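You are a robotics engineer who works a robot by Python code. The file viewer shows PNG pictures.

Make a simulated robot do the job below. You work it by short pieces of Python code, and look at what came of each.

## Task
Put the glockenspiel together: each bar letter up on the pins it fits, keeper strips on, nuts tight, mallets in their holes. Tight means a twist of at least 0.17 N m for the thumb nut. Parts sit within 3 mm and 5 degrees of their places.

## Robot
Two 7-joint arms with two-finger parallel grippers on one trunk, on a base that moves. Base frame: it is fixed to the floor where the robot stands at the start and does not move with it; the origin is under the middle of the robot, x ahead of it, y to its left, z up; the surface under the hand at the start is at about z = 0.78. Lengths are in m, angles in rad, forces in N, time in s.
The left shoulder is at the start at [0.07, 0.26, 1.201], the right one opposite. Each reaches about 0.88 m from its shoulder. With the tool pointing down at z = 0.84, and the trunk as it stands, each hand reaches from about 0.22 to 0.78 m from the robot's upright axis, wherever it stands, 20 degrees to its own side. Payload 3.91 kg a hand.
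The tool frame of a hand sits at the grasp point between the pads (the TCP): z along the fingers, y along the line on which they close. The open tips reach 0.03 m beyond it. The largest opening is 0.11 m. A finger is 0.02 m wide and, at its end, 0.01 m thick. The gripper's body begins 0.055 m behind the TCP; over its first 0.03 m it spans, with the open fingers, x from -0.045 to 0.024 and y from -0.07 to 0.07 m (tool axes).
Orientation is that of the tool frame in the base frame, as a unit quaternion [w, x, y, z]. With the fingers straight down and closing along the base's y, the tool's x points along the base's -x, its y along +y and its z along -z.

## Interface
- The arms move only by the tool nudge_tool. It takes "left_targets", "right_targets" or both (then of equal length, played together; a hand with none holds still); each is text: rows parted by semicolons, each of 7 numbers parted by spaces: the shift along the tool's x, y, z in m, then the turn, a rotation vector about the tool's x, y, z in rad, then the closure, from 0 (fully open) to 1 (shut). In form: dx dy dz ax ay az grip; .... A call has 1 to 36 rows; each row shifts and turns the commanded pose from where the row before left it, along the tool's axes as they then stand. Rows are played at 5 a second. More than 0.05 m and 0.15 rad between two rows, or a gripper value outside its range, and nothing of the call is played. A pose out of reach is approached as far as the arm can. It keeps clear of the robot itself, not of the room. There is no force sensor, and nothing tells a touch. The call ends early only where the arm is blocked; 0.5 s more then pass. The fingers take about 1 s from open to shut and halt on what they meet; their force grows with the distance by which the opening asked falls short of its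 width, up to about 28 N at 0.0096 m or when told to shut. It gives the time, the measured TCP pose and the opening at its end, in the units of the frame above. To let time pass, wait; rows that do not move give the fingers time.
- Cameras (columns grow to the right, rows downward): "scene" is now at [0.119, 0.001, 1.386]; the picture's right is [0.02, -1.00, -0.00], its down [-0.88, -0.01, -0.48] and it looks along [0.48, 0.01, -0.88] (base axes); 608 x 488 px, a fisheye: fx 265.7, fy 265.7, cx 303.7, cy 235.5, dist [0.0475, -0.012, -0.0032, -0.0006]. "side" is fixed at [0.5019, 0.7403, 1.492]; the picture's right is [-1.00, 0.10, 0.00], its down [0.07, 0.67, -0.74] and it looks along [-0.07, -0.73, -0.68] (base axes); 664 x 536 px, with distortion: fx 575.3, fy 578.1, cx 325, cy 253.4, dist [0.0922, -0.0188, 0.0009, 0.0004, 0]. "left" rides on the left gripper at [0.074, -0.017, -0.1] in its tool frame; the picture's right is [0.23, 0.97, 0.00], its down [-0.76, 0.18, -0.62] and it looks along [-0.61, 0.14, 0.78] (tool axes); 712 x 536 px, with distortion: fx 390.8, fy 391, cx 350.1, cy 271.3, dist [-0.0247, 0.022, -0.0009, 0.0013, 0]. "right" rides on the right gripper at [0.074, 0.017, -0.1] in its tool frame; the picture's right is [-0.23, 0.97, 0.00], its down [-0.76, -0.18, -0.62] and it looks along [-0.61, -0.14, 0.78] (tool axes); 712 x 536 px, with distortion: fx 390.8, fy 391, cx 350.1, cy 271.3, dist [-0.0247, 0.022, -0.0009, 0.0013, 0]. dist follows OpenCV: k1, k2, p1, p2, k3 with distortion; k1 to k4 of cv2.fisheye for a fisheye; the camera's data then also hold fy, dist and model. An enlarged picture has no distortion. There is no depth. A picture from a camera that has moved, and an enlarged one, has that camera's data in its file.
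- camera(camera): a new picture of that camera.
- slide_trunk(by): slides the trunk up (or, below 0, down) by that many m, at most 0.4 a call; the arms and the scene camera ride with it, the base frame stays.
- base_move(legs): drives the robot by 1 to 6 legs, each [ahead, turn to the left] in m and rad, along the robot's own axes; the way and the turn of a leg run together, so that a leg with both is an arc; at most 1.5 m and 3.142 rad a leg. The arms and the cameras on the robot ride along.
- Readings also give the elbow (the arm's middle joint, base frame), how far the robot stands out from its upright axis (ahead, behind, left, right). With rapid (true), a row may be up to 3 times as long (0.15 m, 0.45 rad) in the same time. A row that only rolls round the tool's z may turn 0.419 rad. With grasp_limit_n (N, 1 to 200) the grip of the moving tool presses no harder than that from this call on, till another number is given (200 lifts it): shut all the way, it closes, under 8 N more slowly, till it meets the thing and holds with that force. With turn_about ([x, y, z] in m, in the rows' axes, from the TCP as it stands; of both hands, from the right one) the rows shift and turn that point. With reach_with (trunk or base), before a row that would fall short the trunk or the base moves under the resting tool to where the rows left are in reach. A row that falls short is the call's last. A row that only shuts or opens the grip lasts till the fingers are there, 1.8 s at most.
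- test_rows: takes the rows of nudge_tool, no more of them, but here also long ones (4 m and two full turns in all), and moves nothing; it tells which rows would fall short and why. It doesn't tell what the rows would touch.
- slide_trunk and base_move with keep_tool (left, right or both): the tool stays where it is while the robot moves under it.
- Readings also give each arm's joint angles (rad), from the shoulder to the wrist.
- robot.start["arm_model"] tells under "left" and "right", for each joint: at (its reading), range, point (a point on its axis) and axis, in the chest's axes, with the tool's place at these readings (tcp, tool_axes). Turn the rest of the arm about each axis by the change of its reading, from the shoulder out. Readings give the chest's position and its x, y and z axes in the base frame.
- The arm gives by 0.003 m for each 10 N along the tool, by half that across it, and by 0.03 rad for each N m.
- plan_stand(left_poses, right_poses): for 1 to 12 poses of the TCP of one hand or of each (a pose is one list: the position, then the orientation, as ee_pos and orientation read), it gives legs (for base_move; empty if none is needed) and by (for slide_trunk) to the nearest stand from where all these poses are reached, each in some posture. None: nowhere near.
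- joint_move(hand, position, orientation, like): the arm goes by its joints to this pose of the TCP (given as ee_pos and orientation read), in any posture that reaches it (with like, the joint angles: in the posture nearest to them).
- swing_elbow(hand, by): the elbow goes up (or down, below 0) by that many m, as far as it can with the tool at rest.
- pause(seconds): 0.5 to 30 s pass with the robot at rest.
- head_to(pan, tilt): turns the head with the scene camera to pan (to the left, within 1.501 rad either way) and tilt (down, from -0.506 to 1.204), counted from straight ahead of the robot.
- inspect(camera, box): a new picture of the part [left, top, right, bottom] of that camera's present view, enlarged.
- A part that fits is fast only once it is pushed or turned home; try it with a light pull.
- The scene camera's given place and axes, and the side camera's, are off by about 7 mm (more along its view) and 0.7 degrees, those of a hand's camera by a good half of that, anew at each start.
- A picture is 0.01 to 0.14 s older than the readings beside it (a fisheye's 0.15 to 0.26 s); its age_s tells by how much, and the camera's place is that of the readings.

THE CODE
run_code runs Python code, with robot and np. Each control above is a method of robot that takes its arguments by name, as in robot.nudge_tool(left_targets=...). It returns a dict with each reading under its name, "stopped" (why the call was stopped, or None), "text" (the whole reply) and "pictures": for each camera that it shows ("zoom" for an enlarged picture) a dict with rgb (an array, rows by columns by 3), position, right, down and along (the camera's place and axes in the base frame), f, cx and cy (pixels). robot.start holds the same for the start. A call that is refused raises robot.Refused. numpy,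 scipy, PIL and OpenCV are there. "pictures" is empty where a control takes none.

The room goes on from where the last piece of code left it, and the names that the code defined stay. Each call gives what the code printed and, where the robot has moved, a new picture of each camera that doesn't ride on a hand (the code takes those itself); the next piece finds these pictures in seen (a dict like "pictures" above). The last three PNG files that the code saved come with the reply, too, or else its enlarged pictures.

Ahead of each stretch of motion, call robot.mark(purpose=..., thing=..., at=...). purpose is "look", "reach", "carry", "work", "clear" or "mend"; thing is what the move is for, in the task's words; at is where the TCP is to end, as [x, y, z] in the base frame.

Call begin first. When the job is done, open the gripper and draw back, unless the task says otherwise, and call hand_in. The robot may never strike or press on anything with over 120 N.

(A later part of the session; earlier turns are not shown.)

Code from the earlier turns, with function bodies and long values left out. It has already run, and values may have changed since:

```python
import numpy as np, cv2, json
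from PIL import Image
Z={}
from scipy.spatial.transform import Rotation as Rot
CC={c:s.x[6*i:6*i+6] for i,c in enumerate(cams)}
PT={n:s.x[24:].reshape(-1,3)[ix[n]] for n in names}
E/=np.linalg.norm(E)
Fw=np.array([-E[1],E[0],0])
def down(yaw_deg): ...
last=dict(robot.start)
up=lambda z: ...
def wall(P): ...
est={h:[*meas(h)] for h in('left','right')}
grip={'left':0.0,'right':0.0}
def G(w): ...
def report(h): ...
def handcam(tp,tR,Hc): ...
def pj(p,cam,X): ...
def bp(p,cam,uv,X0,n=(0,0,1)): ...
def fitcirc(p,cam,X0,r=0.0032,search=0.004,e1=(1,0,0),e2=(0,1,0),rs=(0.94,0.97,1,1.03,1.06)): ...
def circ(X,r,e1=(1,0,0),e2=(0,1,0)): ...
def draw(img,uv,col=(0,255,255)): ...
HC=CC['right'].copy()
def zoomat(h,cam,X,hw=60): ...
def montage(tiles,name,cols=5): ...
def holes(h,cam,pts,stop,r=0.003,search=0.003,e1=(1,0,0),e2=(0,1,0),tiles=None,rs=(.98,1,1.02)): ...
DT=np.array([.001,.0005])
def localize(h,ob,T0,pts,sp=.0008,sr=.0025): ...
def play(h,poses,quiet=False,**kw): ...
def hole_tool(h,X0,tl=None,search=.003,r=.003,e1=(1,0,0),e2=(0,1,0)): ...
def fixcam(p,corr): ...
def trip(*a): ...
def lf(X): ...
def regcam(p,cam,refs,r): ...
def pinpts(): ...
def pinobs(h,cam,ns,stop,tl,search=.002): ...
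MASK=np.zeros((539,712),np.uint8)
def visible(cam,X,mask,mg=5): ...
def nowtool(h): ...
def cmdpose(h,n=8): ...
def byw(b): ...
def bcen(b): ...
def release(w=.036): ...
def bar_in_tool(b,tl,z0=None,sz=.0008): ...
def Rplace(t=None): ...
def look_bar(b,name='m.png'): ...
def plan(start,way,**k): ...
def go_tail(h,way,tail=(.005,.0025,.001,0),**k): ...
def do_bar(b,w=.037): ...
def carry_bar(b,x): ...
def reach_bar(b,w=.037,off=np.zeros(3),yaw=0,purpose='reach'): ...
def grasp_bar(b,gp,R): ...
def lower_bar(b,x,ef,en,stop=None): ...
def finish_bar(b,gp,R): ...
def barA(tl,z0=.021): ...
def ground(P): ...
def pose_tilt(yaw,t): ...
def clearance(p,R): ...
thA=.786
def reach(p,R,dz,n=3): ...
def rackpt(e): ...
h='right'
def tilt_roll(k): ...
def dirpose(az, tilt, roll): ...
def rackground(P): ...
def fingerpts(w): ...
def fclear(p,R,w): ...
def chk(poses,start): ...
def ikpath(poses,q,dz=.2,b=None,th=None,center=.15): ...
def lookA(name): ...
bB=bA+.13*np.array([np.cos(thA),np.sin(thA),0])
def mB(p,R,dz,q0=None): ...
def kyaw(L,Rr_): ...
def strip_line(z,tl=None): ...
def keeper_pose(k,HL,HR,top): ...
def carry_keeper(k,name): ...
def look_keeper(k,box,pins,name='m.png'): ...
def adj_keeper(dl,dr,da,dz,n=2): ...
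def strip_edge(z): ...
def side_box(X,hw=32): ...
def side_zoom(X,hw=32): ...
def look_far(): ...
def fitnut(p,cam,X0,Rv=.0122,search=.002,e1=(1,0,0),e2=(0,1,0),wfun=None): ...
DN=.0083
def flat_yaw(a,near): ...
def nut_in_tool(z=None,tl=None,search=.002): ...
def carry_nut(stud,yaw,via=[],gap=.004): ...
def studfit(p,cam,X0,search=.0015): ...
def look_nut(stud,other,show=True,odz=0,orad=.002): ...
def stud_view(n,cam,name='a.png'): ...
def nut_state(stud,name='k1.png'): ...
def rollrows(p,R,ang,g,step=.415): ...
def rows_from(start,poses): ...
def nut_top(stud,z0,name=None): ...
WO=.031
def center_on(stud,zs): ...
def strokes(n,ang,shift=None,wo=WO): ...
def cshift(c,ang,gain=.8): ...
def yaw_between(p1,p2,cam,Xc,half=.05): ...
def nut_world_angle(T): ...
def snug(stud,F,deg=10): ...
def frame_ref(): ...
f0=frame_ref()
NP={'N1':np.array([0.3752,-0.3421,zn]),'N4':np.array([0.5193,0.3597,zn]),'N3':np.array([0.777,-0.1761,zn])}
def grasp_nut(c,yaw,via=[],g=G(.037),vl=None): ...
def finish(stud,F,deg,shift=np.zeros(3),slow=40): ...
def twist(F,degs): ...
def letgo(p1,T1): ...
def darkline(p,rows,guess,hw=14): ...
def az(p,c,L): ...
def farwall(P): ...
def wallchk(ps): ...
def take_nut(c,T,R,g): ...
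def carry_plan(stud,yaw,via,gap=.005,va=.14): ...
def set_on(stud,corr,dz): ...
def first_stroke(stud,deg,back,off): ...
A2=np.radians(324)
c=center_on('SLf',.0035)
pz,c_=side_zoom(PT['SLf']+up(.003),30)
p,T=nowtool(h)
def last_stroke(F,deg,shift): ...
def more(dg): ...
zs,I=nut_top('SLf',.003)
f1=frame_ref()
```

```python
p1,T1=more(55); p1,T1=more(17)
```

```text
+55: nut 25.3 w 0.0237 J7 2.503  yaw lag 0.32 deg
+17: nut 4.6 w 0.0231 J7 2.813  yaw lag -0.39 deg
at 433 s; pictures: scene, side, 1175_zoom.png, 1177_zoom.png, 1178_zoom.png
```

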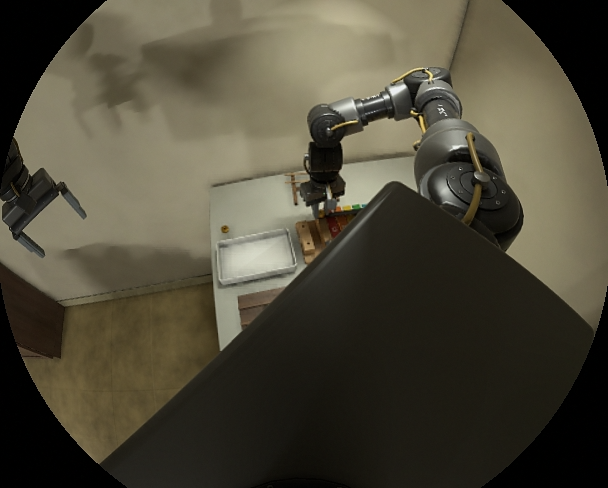

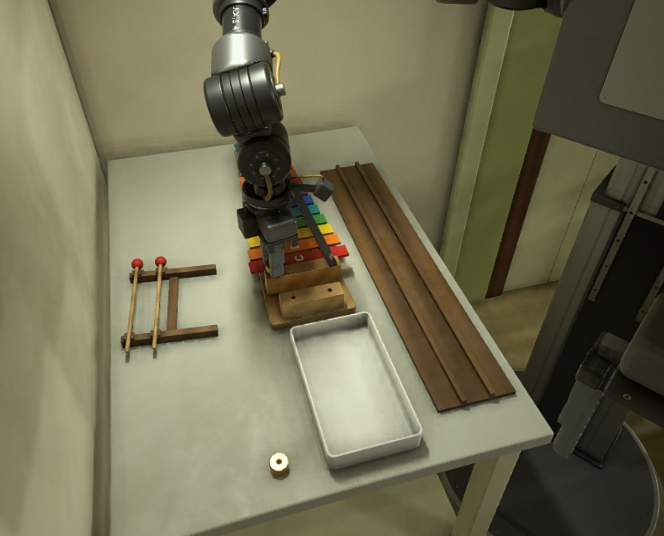

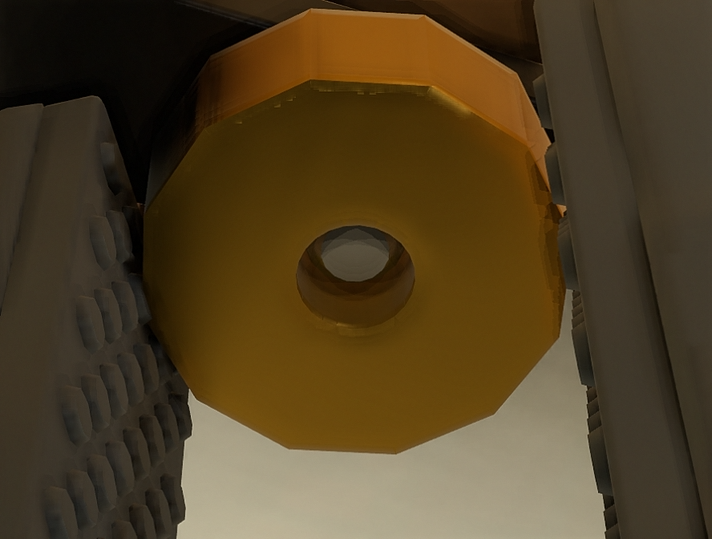

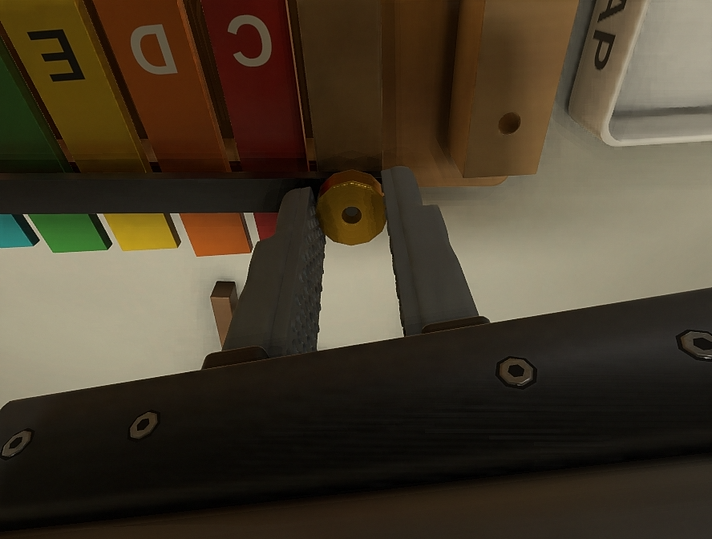

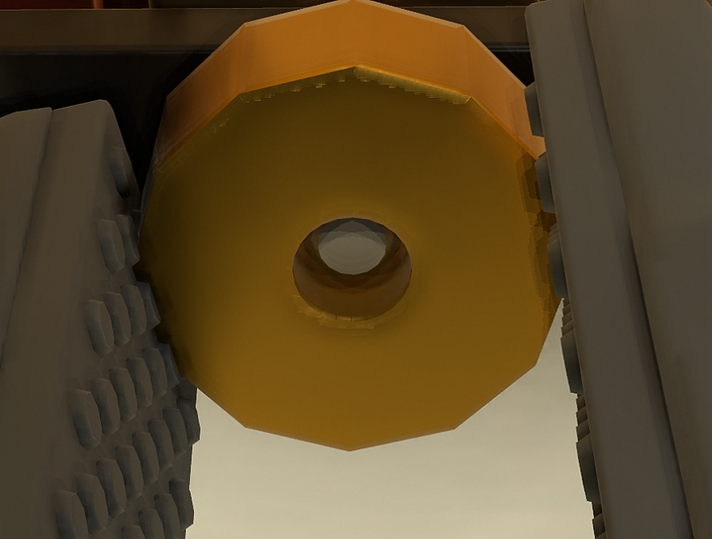

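```python
robot.mark(purpose='clear',thing='thumb nut',at=list(est[h][0]))
d=letgo(p1,T1); report(h)
e=est[h]; gp=NP['N4']+up(.03-DN); g=G(.037)
q=np.array(last['right_joint angles'])
for yw in(88.5,118.5,178.5,208.5,238.5,268.5):
    via4=[(e[0]+up(.016),e[1],G(WO),.004),(e[0]+up(.035)+np.array([0,.012,0]),e[1],g,.015),(np.array([.52,.2,.915]),down((20+yw)/2),g,.04),(gp+np.array([0,-.03,.06]),down(yw-8),g,.02)]
    ps=plan((*e,grip[h]),via4+[(gp+up(.04),down(yw),g,.02),(gp+up(.016),down(yw),g)],acc=3,va=.22)
    o=ikpath(ps+[(gp,down(yw),g)],q,dz=.07,b=bB,th=thA)
    print(yw,len(ps),wallchk(ps),chk(ps+[(gp,down(yw),g)],e),np.round(o[-1][0],2),min(x[2] for x in o).round(2))
X=PT['SLn']+up(.026)
for yw in(190,272,340): print(yw,mB(X,down(yw),.07,q),mB(X,down(yw),.10,q),mB(X,down(yw),.13,q))
```

```text
open: nut 6.1 | spring-back 0.0014 rad (cc 0.989) = -0.05 N m | J7 2.813 -> 2.815
t 433.6 right meas [0.5148 0.0595 0.8793] meas-est mm [1.  0.8 0.9] deg [-0.27  0.19 -0.3 ] w 0.031 elbow wall 0.324 q [ 1.41  1.2  -1.87  2.03 -1.2  -0.24  2.82] chest z 1.27
88.5 11 (array([0.463, 0.151]), array([0, 9])) every row is in reach [ 1.34  0.36 -1.87  1.12 -1.14 -0.03  1.6 ] 0.14
118.5 13 (array([0.463, 0.155]), array([ 0, 11])) every row is in reach [ 1.35  0.36 -1.89  1.13 -1.13 -0.02  1.09] 0.15
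178.5 17 (array([0.463, 0.118]), array([ 0, 15])) every row is in reach [ 1.36  0.35 -1.9   1.13 -1.12 -0.02  0.05] 0.15
208.5 20 (array([0.463, 0.109]), array([ 0, 18])) every row is in reach [ 1.36  0.36 -1.9   1.13 -1.12 -0.02 -0.48] 0.15
238.5 22 (array([0.463, 0.118]), array([ 0, 17])) every row is in reach [ 1.36  0.35 -1.9   1.13 -1.12 -0.02 -1.  ] 0.15
268.5 25 (array([0.463, 0.123]), array([ 0, 18])) every row is in reach [ 1.36  0.35 -1.91  1.13 -1.12 -0.01 -1.52] 0.15
190  0.15 w0.32 J7  0.16  0.22 w0.32 J7  0.08  0.31 w0.32 J7 -0.01
272 -0.60 w0.33 J7  3.00 -0.58 w0.32 J7  3.00 -0.55 w0.31 J7  3.00
340 -0.25 w0.33 J7  3.00 -0.22 w0.32 J7  3.00 -0.19 w0.31 J7  3.00
at 434 s; pictures: scene, side, 1181_zoom.png, 1182_zoom.png
```

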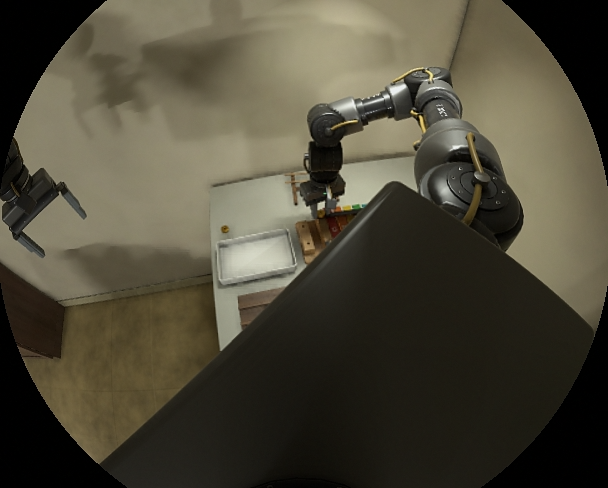

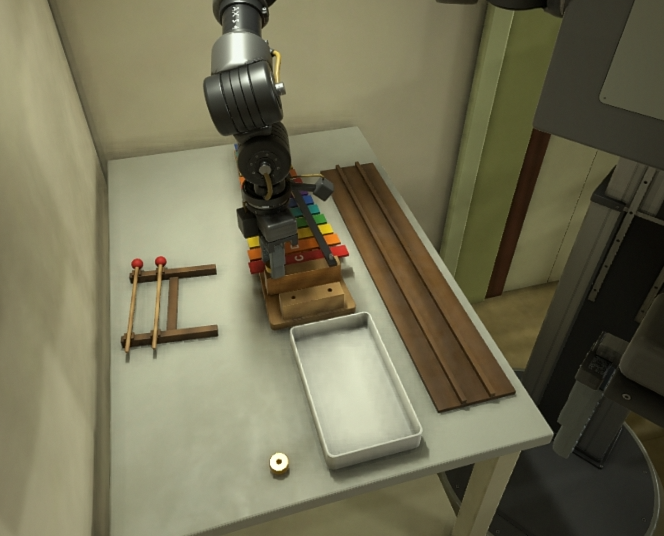

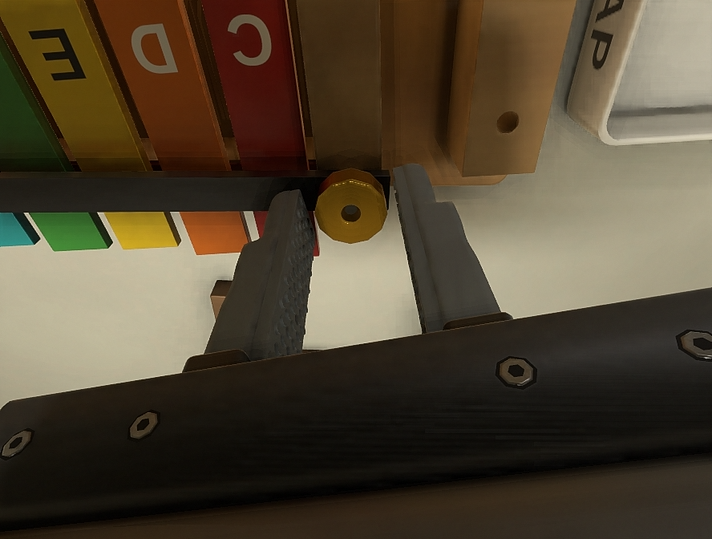

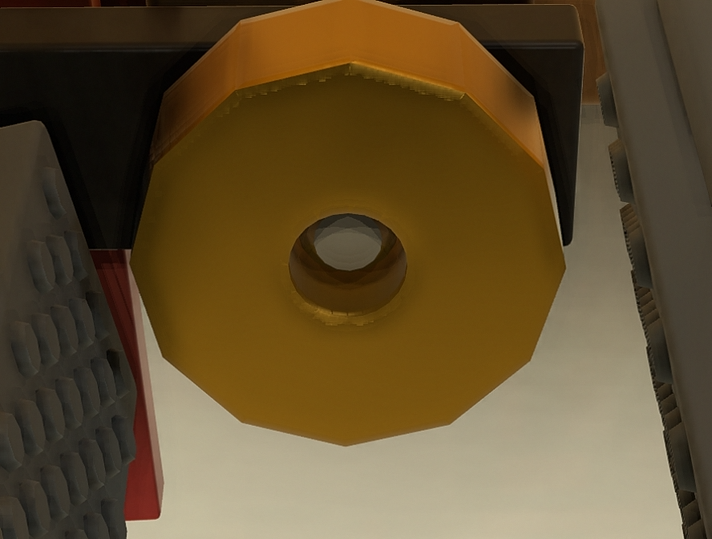

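```python
yw=178.5
via4=[(e[0]+up(.016),e[1],G(WO),.004),(e[0]+up(.035)+np.array([0,.012,0]),e[1],g,.015),(np.array([.525,.2,.91]),down((20+yw)/2),g,.04),(gp+np.array([0,-.03,.06]),down(yw-8),g,.02)]
ps=plan((*e,grip[h]),via4+[(gp+up(.04),down(yw),g,.02),(gp+up(.016),down(yw),g)],acc=3,va=.22)
print(min(clearance(p,R) for p,R,_ in ps))
robot.mark(purpose='reach',thing='thumb nut',at=list(gp))
play(h,ps,rapid=True)
p,T=nowtool(h); cam=handcam(*T,HC); tl=[]; pts={'n':NP['N4']}; ob=holes(h,cam,pts,'x',r=.0033,tiles=tl,search=.004); T,d,rs_=localize(h,ob,T,pts); off=T[1].inv().apply(NP['N4']-T[0]); print(np.round(d*1e3,1),np.round(off*1e3,1)); montage(tl,'m.png'); Image.fromarray(p['rgb']).save('r.png')
```

```text
0.0750815975720599
t 437.4 right meas [0.521  0.3591 0.8293] meas-est mm [ 1.7 -0.6 -0.8] deg [-0.23  0.12  0.01] w 0.037 elbow wall 0.640 q [ 1.44  0.33 -2.07  1.17 -1.02  0.09  0.14] chest z 1.2771
[ 0.7  0.9 -0.2  0.3 -0.2 -0. ] [-1.7  0.  36.5]
at 437 s; pictures: scene, side, m.png, r.png
```

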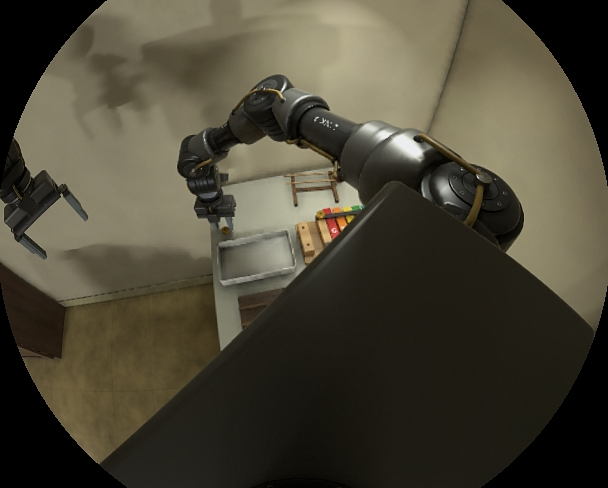

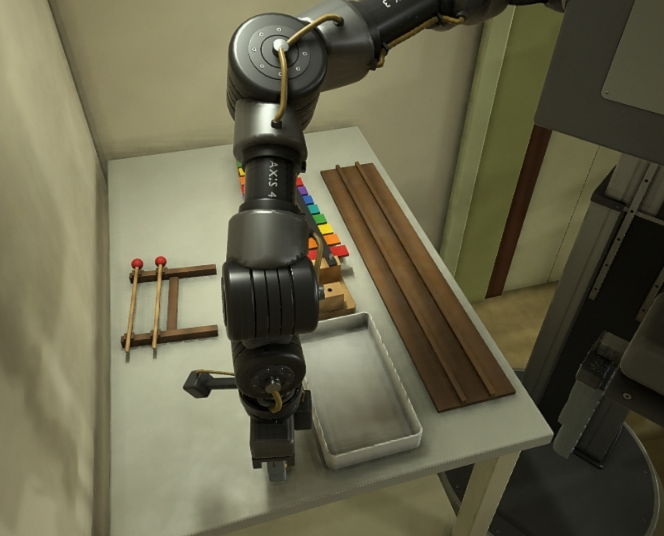

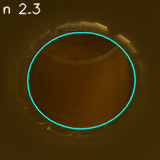

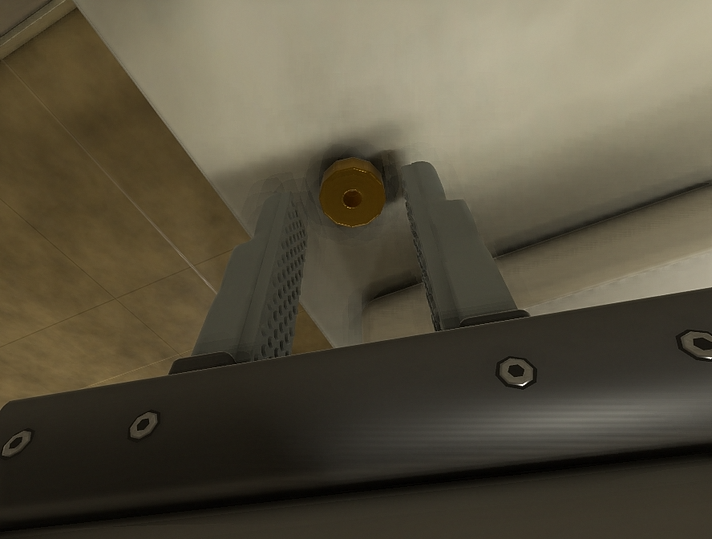

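```python
nT_=take_nut(NP['N4'],T,down(yw),g); e=est[h]
ps,hov=carry_plan('SLn',300,[(e[0]+np.array([0,-.008,.045]),down(182),1.,.015),(np.array([.48,.24,.905]),down(225),1.,.04),(np.array([.435,.10,.912]),down(282),1.,.03)],va=.14)
print(len(ps),wallchk(ps),chk(ps,e),min(clearance(p,R) for p,R,_ in ps))
q=np.array(last['right_joint angles']); o=ikpath(ps,q,dz=.075,b=bB,th=thA)
for (p,R,_),(q,er,m,el) in list(zip(ps,o))[5::3]: print(np.round(p,3),np.round(q,2),'%.4f %.2f elbow wall %.3f'%(er,m,wall(el)))
```

```text
t 440.4 right meas [0.5191 0.3596 0.8131] meas-est mm [-0.2 -0.1 -1. ] deg [-0.23  0.12 -0.1 ] w 0.0226 elbow wall 0.643 q [ 1.41  0.32 -2.08  1.13 -1.    0.09  0.12] chest z 1.2771
nut in tool (array([-0.0001,  0.    ,  0.0204]), array([0.    , 0.    , 0.0204]), np.float64(18.0), np.float32(2.7317846))
29 (array([0.469, 0.119]), array([24,  0])) every row is in reach 0.05920005843717202
[0.518 0.36  0.834] [ 1.37  0.37 -1.86  1.16 -1.17 -0.03  0.05] 0.0000 0.29 elbow wall 0.625
[0.51  0.326 0.868] [ 1.45  0.48 -1.89  1.42 -1.18 -0.05 -0.04] 0.0000 0.28 elbow wall 0.586
[0.489 0.265 0.894] [ 1.53  0.64 -1.94  1.75 -1.19 -0.1  -0.3 ] 0.0000 0.28 elbow wall 0.529
[0.469 0.206 0.907] [ 1.56  0.77 -1.97  1.99 -1.2  -0.16 -0.62] 0.0000 0.27 elbow wall 0.478
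[0.451 0.149 0.91 ] [ 1.56  0.91 -1.98  2.17 -1.22 -0.24 -0.99] 0.0000 0.24 elbow wall 0.427
[0.431 0.088 0.909] [ 1.52  1.06 -1.98  2.33 -1.25 -0.33 -1.4 ] 0.0000 0.18 elbow wall 0.372
[0.418 0.043 0.898] [ 1.42  1.19 -1.94  2.4  -1.25 -0.41 -1.72] 0.0000 0.11 elbow wall 0.327
[0.418 0.042 0.89 ] [ 1.36  1.19 -1.9   2.39 -1.25 -0.43 -1.74] 0.0000 0.13 elbow wall 0.326
at 440 s; pictures: scene, side, a.png
```

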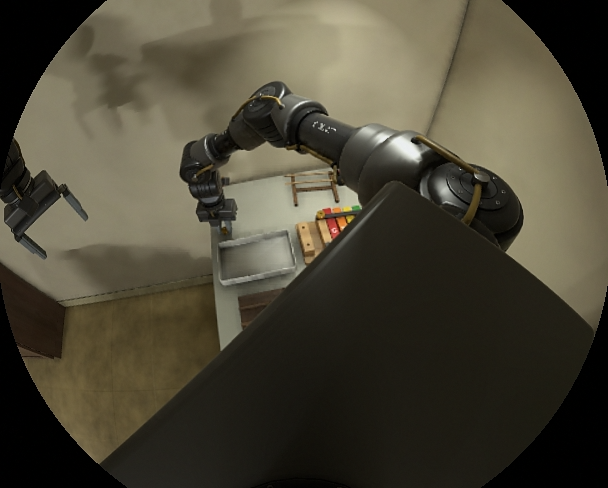

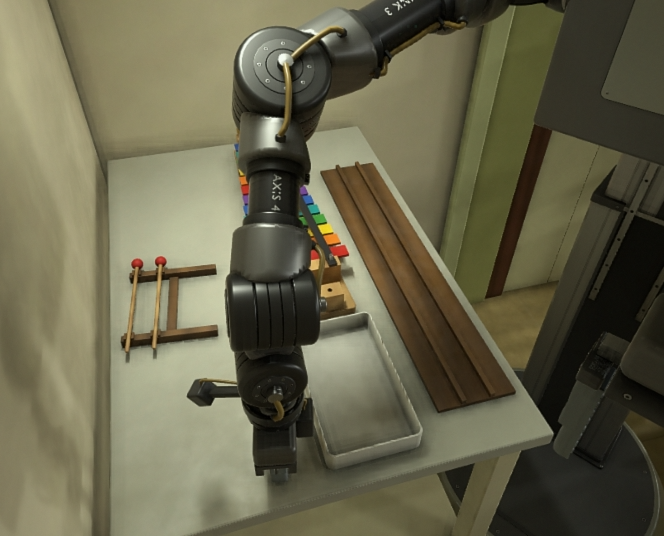

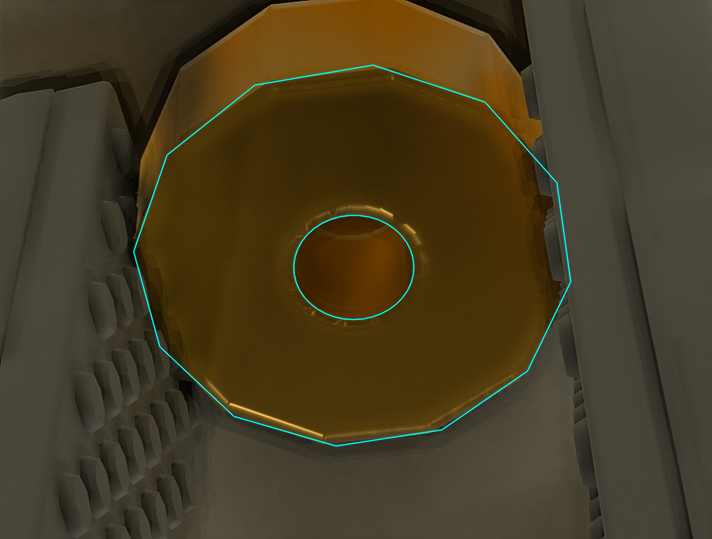

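```python
robot.mark(purpose='carry',thing='thumb nut',at=list(hov-up(.008)))
play(h,ps); assert last['right_grip_width']>.02
nut_state('SLn')
p,T=nowtool(h); cam=handcam(*T,HC); Image.fromarray(p['rgb']).save('r.png')
pts={n:PT[n] for n in('MHf','MHn') if visible(cam,PT[n],MASK)}; tl=[]; ob=holes(h,cam,pts,'x',r=.00375,tiles=tl)
Nf=PT['SLf']+up(DT[1]+.0027)
if visible(cam,Nf,MASK): pts['Nf']=Nf; ob+=holes(h,cam,{'Nf':Nf},'x',r=.0033,tiles=tl)
for o in ob: print(o[2],lf(bp(Z[o[1]],cam,o[3],pts[o[2]])-pts[o[2]]))
T2,d,rs_=localize(h,ob,T,pts); S=PT['SLn']+up(DT[1])
print(np.round(d*1e3,1),rs_,'nut vs stud',lf(T2[0]+T2[1].apply(nT_)-S))
pz,c=side_zoom(S+up(.002),30); Nw=T2[0]+T2[1].apply(nT_); Xs=fitcirc(pz,c,Nw,r=.0033,search=.004,rs=(1,))[0]; print('side',lf(Xs-S))
I=np.clip(pz['rgb']*1.5,0,255).astype(np.uint8); draw(I,pj(pz,c,circ(Xs,.0033))); draw(I,pj(pz,c,circ(S-up(.005),.003)),(255,0,255)); Image.fromarray(cv2.resize(I[140:400,220:460],None,fx=2,fy=2)).save('a.png'); montage(tl,'m.png')
```

```text
t 446.5 right meas [0.4197 0.0447 0.8893] meas-est mm [1.8 2.4 0.8] deg [-0.16 -0.04 -0.26] w 0.0226 elbow wall 0.341 q [ 1.52  1.14 -2.14  2.37 -1.13 -0.44 -1.74] chest z 1.2774
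cmd top 15.0 | readings [-1.9  1.2 14.8] | side top 13.9 | in tool [-0.1  0.  20.4] angle 18.0 w 0.0226 J7 -1.737
MHf [-0.4 -0.1  0. ]
MHn [-0.7  0.3  0. ]
Nf [-0.4  0.3  0. ]
[-0.  -0.8 -0.   2.   0.   2.3] [3.7 1.3 1.2] nut vs stud [-1.2  1.1 14.8]
side [-0.9  0.6 14.8]
at 447 s; pictures: scene, side, r.png, a.png, m.png
```

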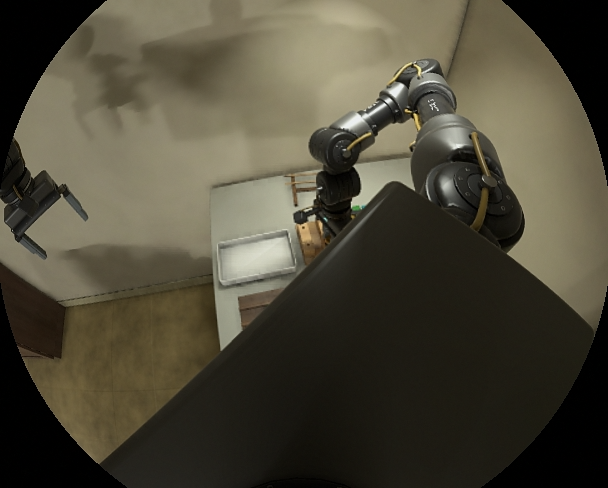

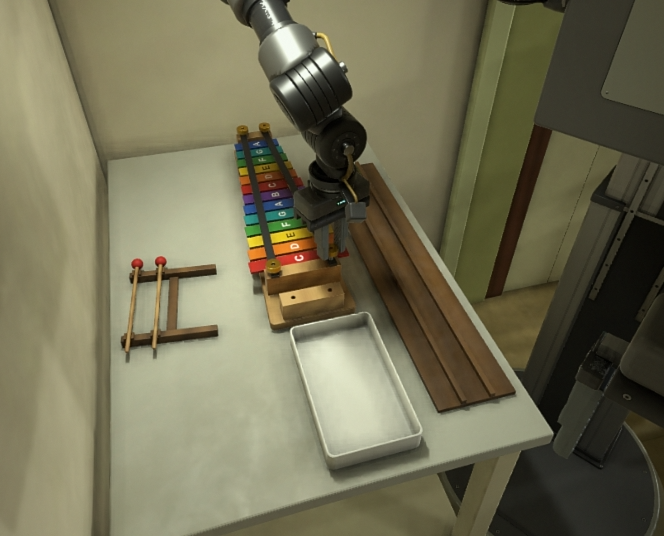

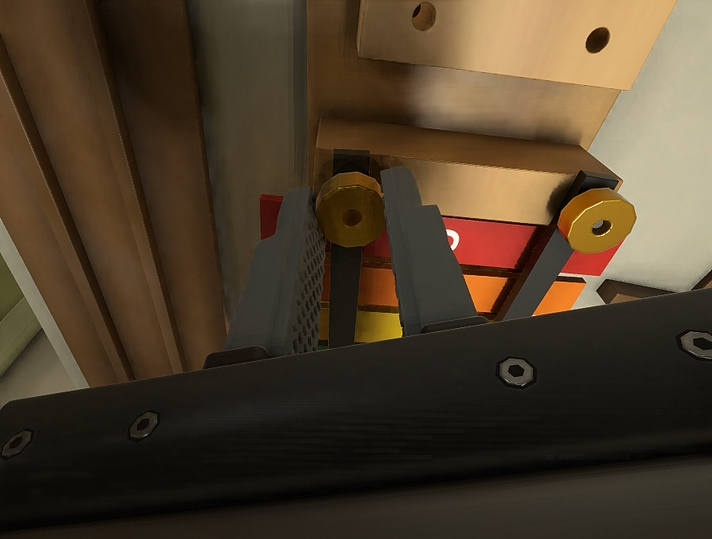

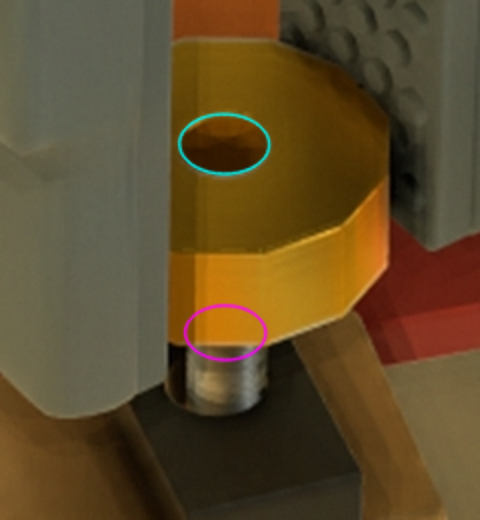

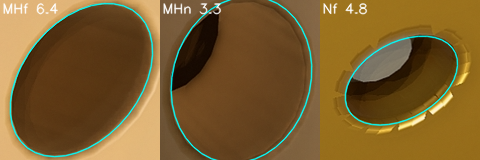

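```python
X0=bp(Z[ob[1][1]],cam,ob[1][3],PT['MHn']); ph=zoomat(h,cam,X0-up(.004)); I=np.clip(ph['rgb']*1.5,0,255).astype(np.uint8)
for dd,col in((0,(0,255,255)),(.010,(255,0,255)),(.015,(255,255,0)),(.02,(0,255,0)),(.025,(255,0,0))): draw(I,pj(ph,cam,circ(X0-up(dd),.00375)),col)
Image.fromarray(I).save('b.png'); print(cam[0]-X0)
e=est[h]; corr=.00075*E-.00055*Fw
robot.mark(purpose='carry',thing='thumb nut',at=list(e[0]+corr-up(.008)))
play(h,[(e[0]+corr*min(1,.7+i*.3)-up(.008*t),e[1],1.) for i,t in enumerate((.04,.12,.26,.42,.58,.74,.9,1))]); nut_state('SLn')
e=est[h]; q=e[0]-up(.001)
for dg in(255,262,270): print(dg,chk([(q,e[1],1.)]+rollrows(q,e[1],np.radians(dg),1.),e))
```

```text
[-0.0281  0.0067  0.1502]
t 448.4 right meas [0.4175 0.0417 0.8803] meas-est mm [ 0.   0.2 -0.2] deg [-0.16 -0.04 -0.26] w 0.0228 elbow wall 0.338 q [ 1.5   1.15 -2.14  2.35 -1.11 -0.46 -1.76] chest z 1.2774
cmd top 7.0 | readings [ 0.5 -0.7  6.9] | side top 7.1 | in tool [ 0.3  0.  20.4] angle 18.0 w 0.0228 J7 -1.763
255 every row is in reach
262 every row is in reach
270 every row is in reach
at 448 s; pictures: scene, side, b.png, k1.png
```

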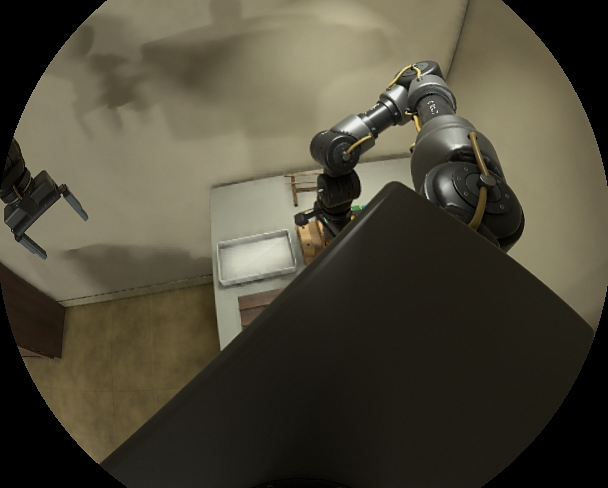

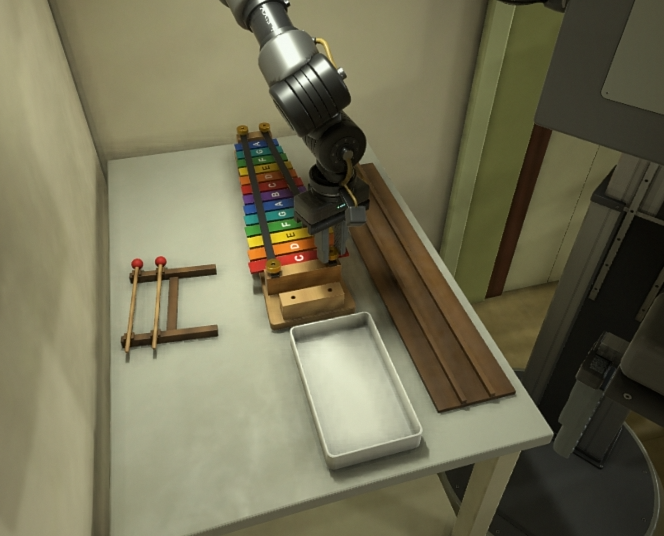

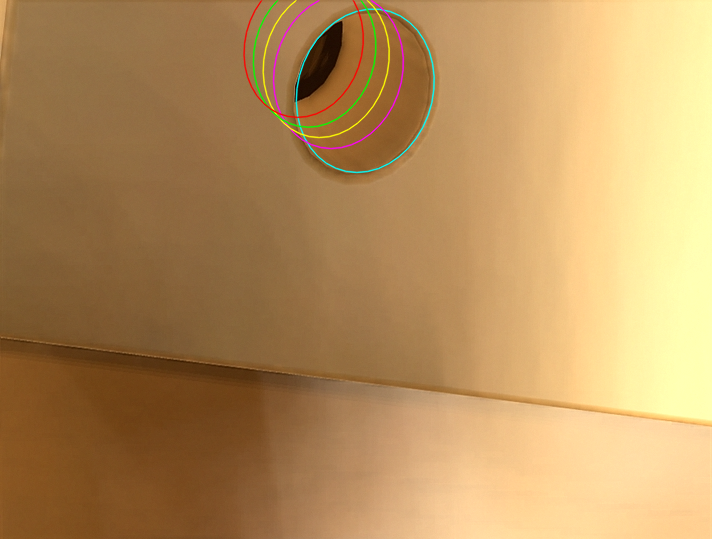

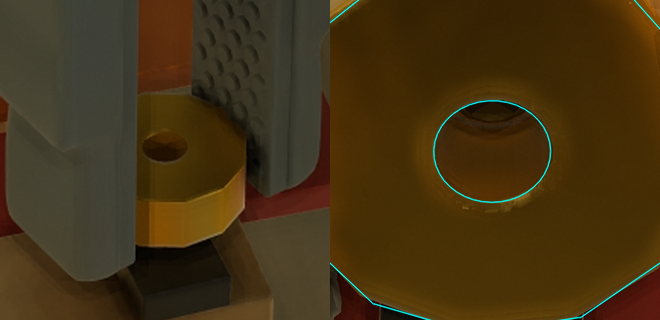

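```python
e=est[h]; q=e[0]-up(.0011); robot.mark(purpose='work',thing='thumb nut',at=list(q))
ps=[(q,e[1],1.)]+rollrows(q,e[1],np.radians(264),1.); R2=ps[-1][1]; ps+=[(q,R2,G(WO))]+rollrows(q,R2,-np.radians(326),G(WO)); t=chk(ps,e); print(len(ps),t); assert 'every' in t
play(h,ps); c=center_on('SLn',.0064)
pz,c_=side_zoom(PT['SLn']+up(.003),30); Image.fromarray(pz['rgb']).save('a.png')
```

```text
28 every row is in reach
t 454.6 right meas [0.4196 0.042  0.8797] meas-est mm [2.1 0.5 0.3] deg [0.11 0.   0.29] w 0.0304 elbow wall 0.333 q [ 1.42  1.17 -2.03  2.35 -1.15 -0.46 -2.87] chest z 1.2773
   nut in tool [ 1.  -0.2 20.4] angle 16.5 score 4.0
at 455 s; pictures: scene, side, a.png
```

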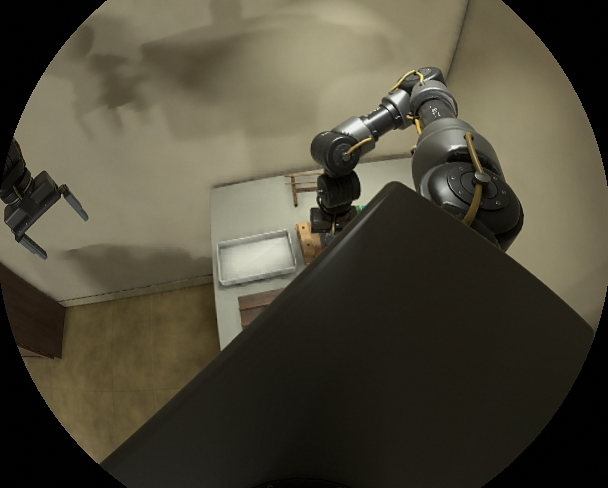

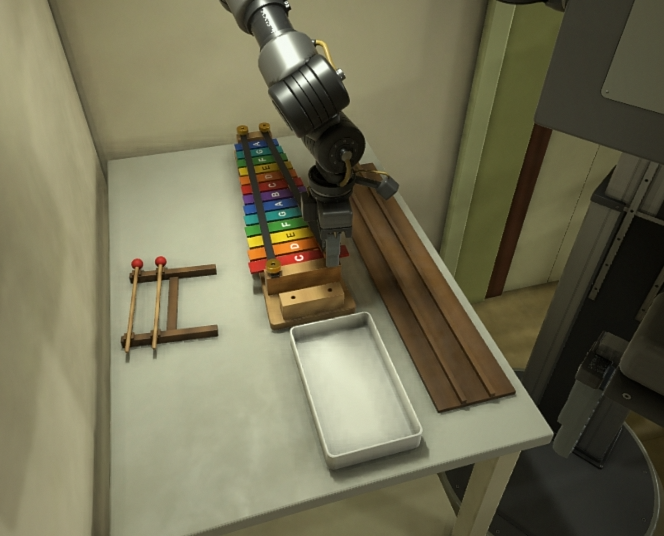

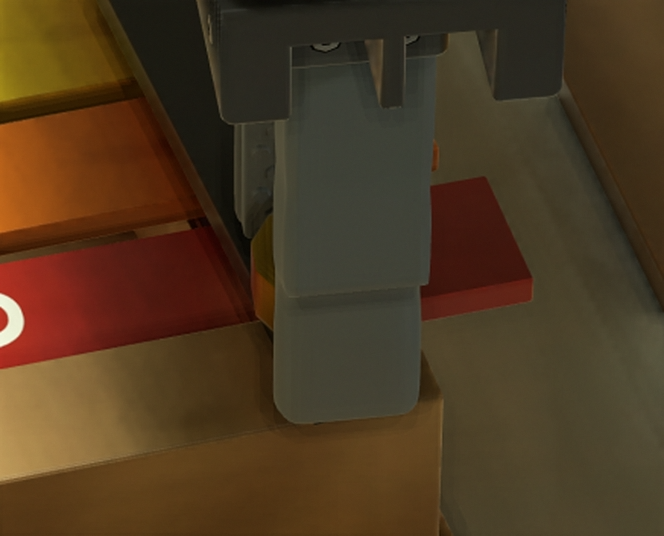

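```python
A2=np.radians(327)
robot.mark(purpose='work',thing='thumb nut',at=list(est[h][0]-up(.003)))
strokes(3,A2,cshift(c,A2,.7))
c=center_on('SLn',.0037); f1=frame_ref(); print({k:np.round((f1[k]-PT[k])*1e3,1) for k in f0})
p,T=nowtool(h); Image.fromarray(p['rgb']).save('r.png')
e=est[h]
for dg in(327,333,338): print(dg,chk(rollrows(e[0],e[1],np.radians(dg),1.),e))
```

```text
t 477.0 right meas [0.4194 0.0434 0.8767] meas-est mm [ 2.6  2.1 -1.7] deg [-0.11 -0.35  0.18] w 0.0304 elbow wall 0.335 q [ 1.44  1.15 -2.07  2.35 -1.14 -0.46 -2.86] chest z 1.2771
   nut in tool [ 0.6 -0.6 21. ] angle 16.5 score 3.9
{'MHf': array([0. , 0.1, 0. ]), 'MHn': array([-0.1,  0.3,  0. ])}
327 every row is in reach
333 every row is in reach
338 every row is in reach
at 477 s; pictures: scene, side, r.png
```

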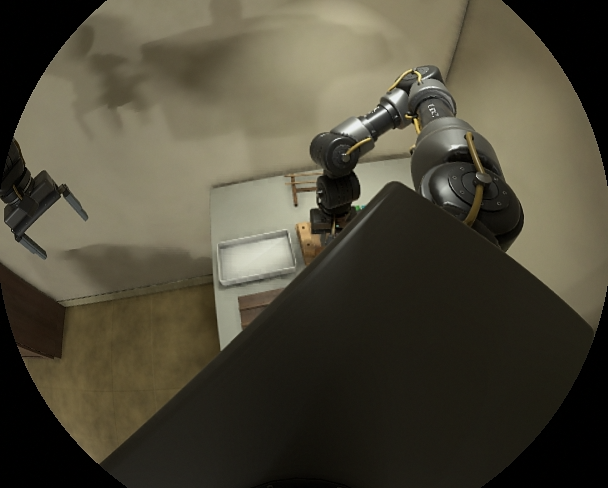

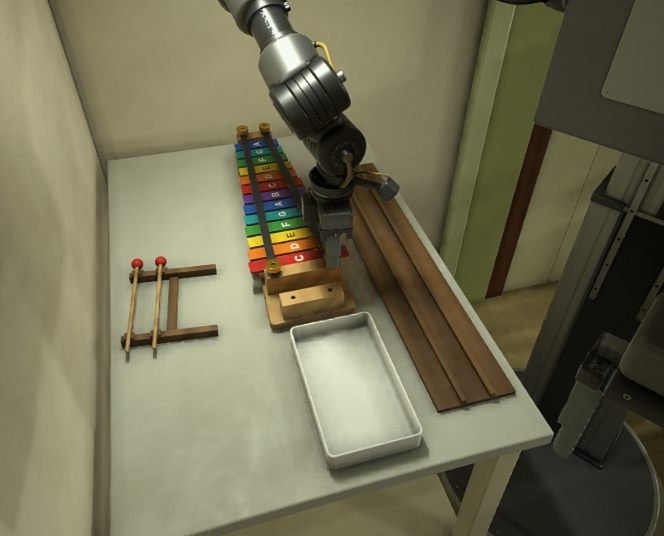

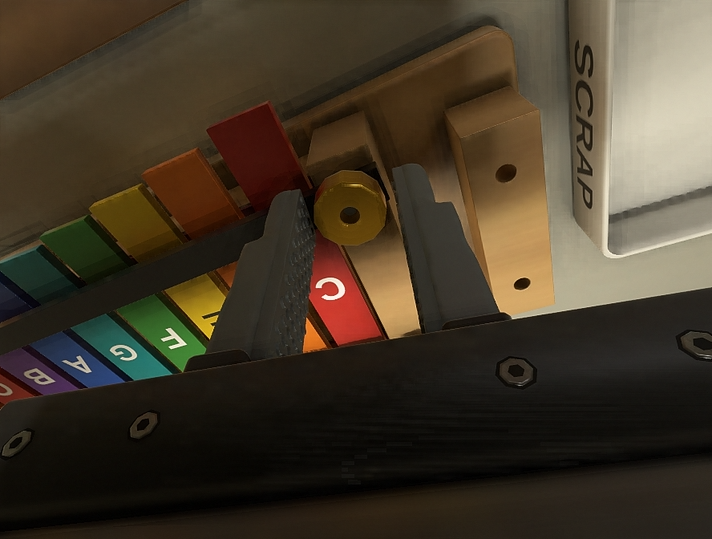

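```python
robot.mark(purpose='work',thing='thumb nut',at=list(est[h][0]))
p1,T1=last_stroke(25,305,cshift(c,A2*.7,.7)); tl=[]; print(nut_in_tool(.0215,tl,search=.003))
p1,T1=more(18); print(nut_in_tool(.0215,tl,search=.003)); Image.fromarray(np.hstack([np.clip(t*1.5,0,255).astype(np.uint8)[:,100:620] for t in tl])).save('a.png')
f1=frame_ref(); print({k:np.round((f1[k]-PT[k])*1e3,1) for k in f0})
```

```text
t 481.4 right meas [0.4187 0.0416 0.8787] meas-est mm [ 2.3  0.7 -0.2] deg [-0.05  0.1  -0.18] w 0.0227 elbow wall 0.338 q [ 1.48  1.15 -2.12  2.35 -1.12 -0.46  2.47] chest z 1.2751
nut 0.6 -> 14.7 (free 25.6) w 0.0227
(array([-0.0003,  0.    ,  0.0215]), array([-0.0002,  0.0001,  0.0215]), np.float64(12.0), np.float32(3.5016253))
+18: nut 13.8 w 0.0237 J7 2.773  yaw lag 0.31 deg
(array([0.0002, 0.0001, 0.0215]), array([0.0003, 0.0001, 0.0215]), np.float64(25.5), np.float32(3.7965982))
{'MHf': array([0. , 0.1, 0. ]), 'MHn': array([-0.1,  0.3,  0. ])}
at 482 s; pictures: scene, side, a.png
```

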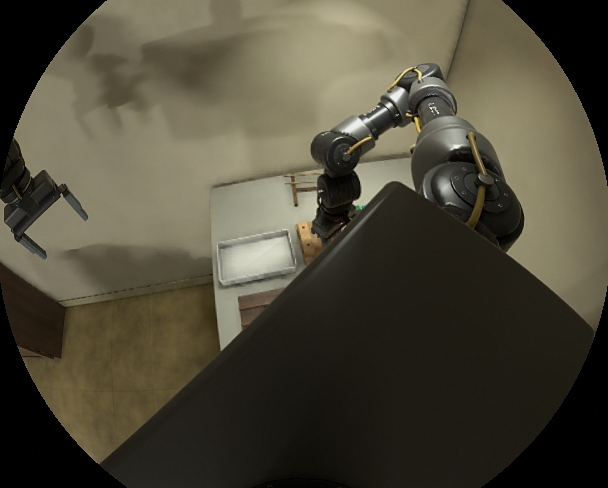

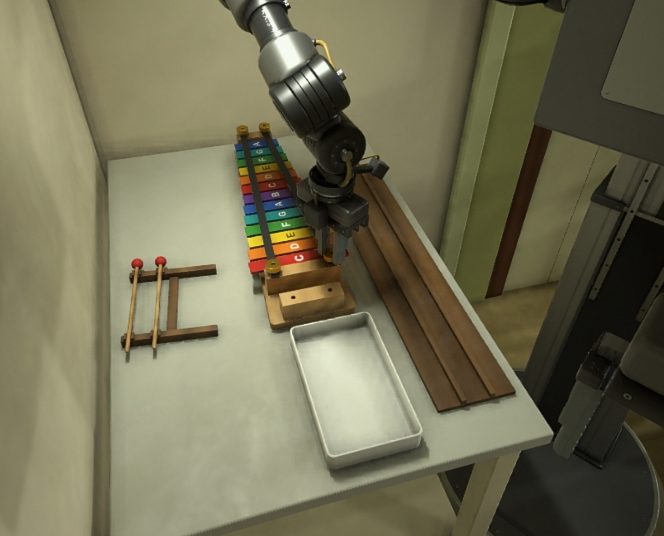

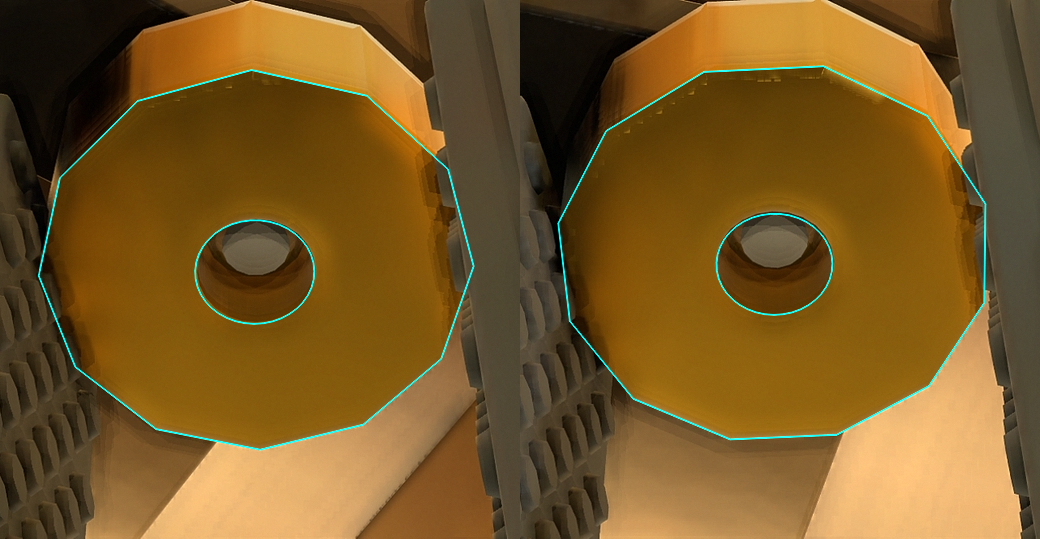

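```python
robot.mark(purpose='clear',thing='thumb nut',at=list(est[h][0]))
d=letgo(p1,T1); report(h)
pz=robot.inspect(camera='side',box=[100,245,230,370])['pictures']['zoom']; pM=pz; cM=fixcam(pz,CC['side']); I=pz['rgb'].copy()
for n in('MBn','MBf','MTn','MTf'): uv=pj(pz,cM,PT[n]); cv2.drawMarker(I,tuple(int(round(x)) for x in uv),(0,255,255),cv2.MARKER_CROSS,9,1); print(n,PT[n],uv)
Image.fromarray(I).save('a.png')
pz=robot.inspect(camera='scene',box=[275,155,355,220])['pictures']['zoom']; pS=pz; cS=fixcam(pz,CC['scene']); I=pz['rgb'].copy()
for n in('MBn','MBf','MTn','MTf'): uv=pj(pz,cS,PT[n]); cv2.drawMarker(I,tuple(int(round(x)) for x in uv),(0,255,255),cv2.MARKER_CROSS,9,1); print(n,uv)
Image.fromarray(I).save('b.png')
```

```text
open: nut 20.8 | spring-back -0.0100 rad (cc 0.996) = 0.33 N m | J7 2.773 -> 2.782
t 482.9 right meas [0.4192 0.0419 0.8786] meas-est mm [ 2.8  1.  -0.3] deg [ 0.11  0.04 -0.1 ] w 0.0306 elbow wall 0.339 q [ 1.47  1.15 -2.1   2.35 -1.12 -0.46  2.78] chest z 1.2751
MBn [ 0.7092 -0.0267  0.7989] [310.9587  70.2559]
MBf [ 0.7481 -0.0244  0.7992] [212.1501  79.9649]
MTn [0.6982 0.1647 0.7984] [283.9819 441.5643]
MTf [0.737  0.1669 0.7989] [169.4108 454.2014]
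MBn [480.0073 251.2254]
MBf [465.0953 193.7119]
MTn [ 79.8368 284.8994]
MTf [ 73.9472 225.818 ]
at 483 s; pictures: scene, side, a.png, b.png
```

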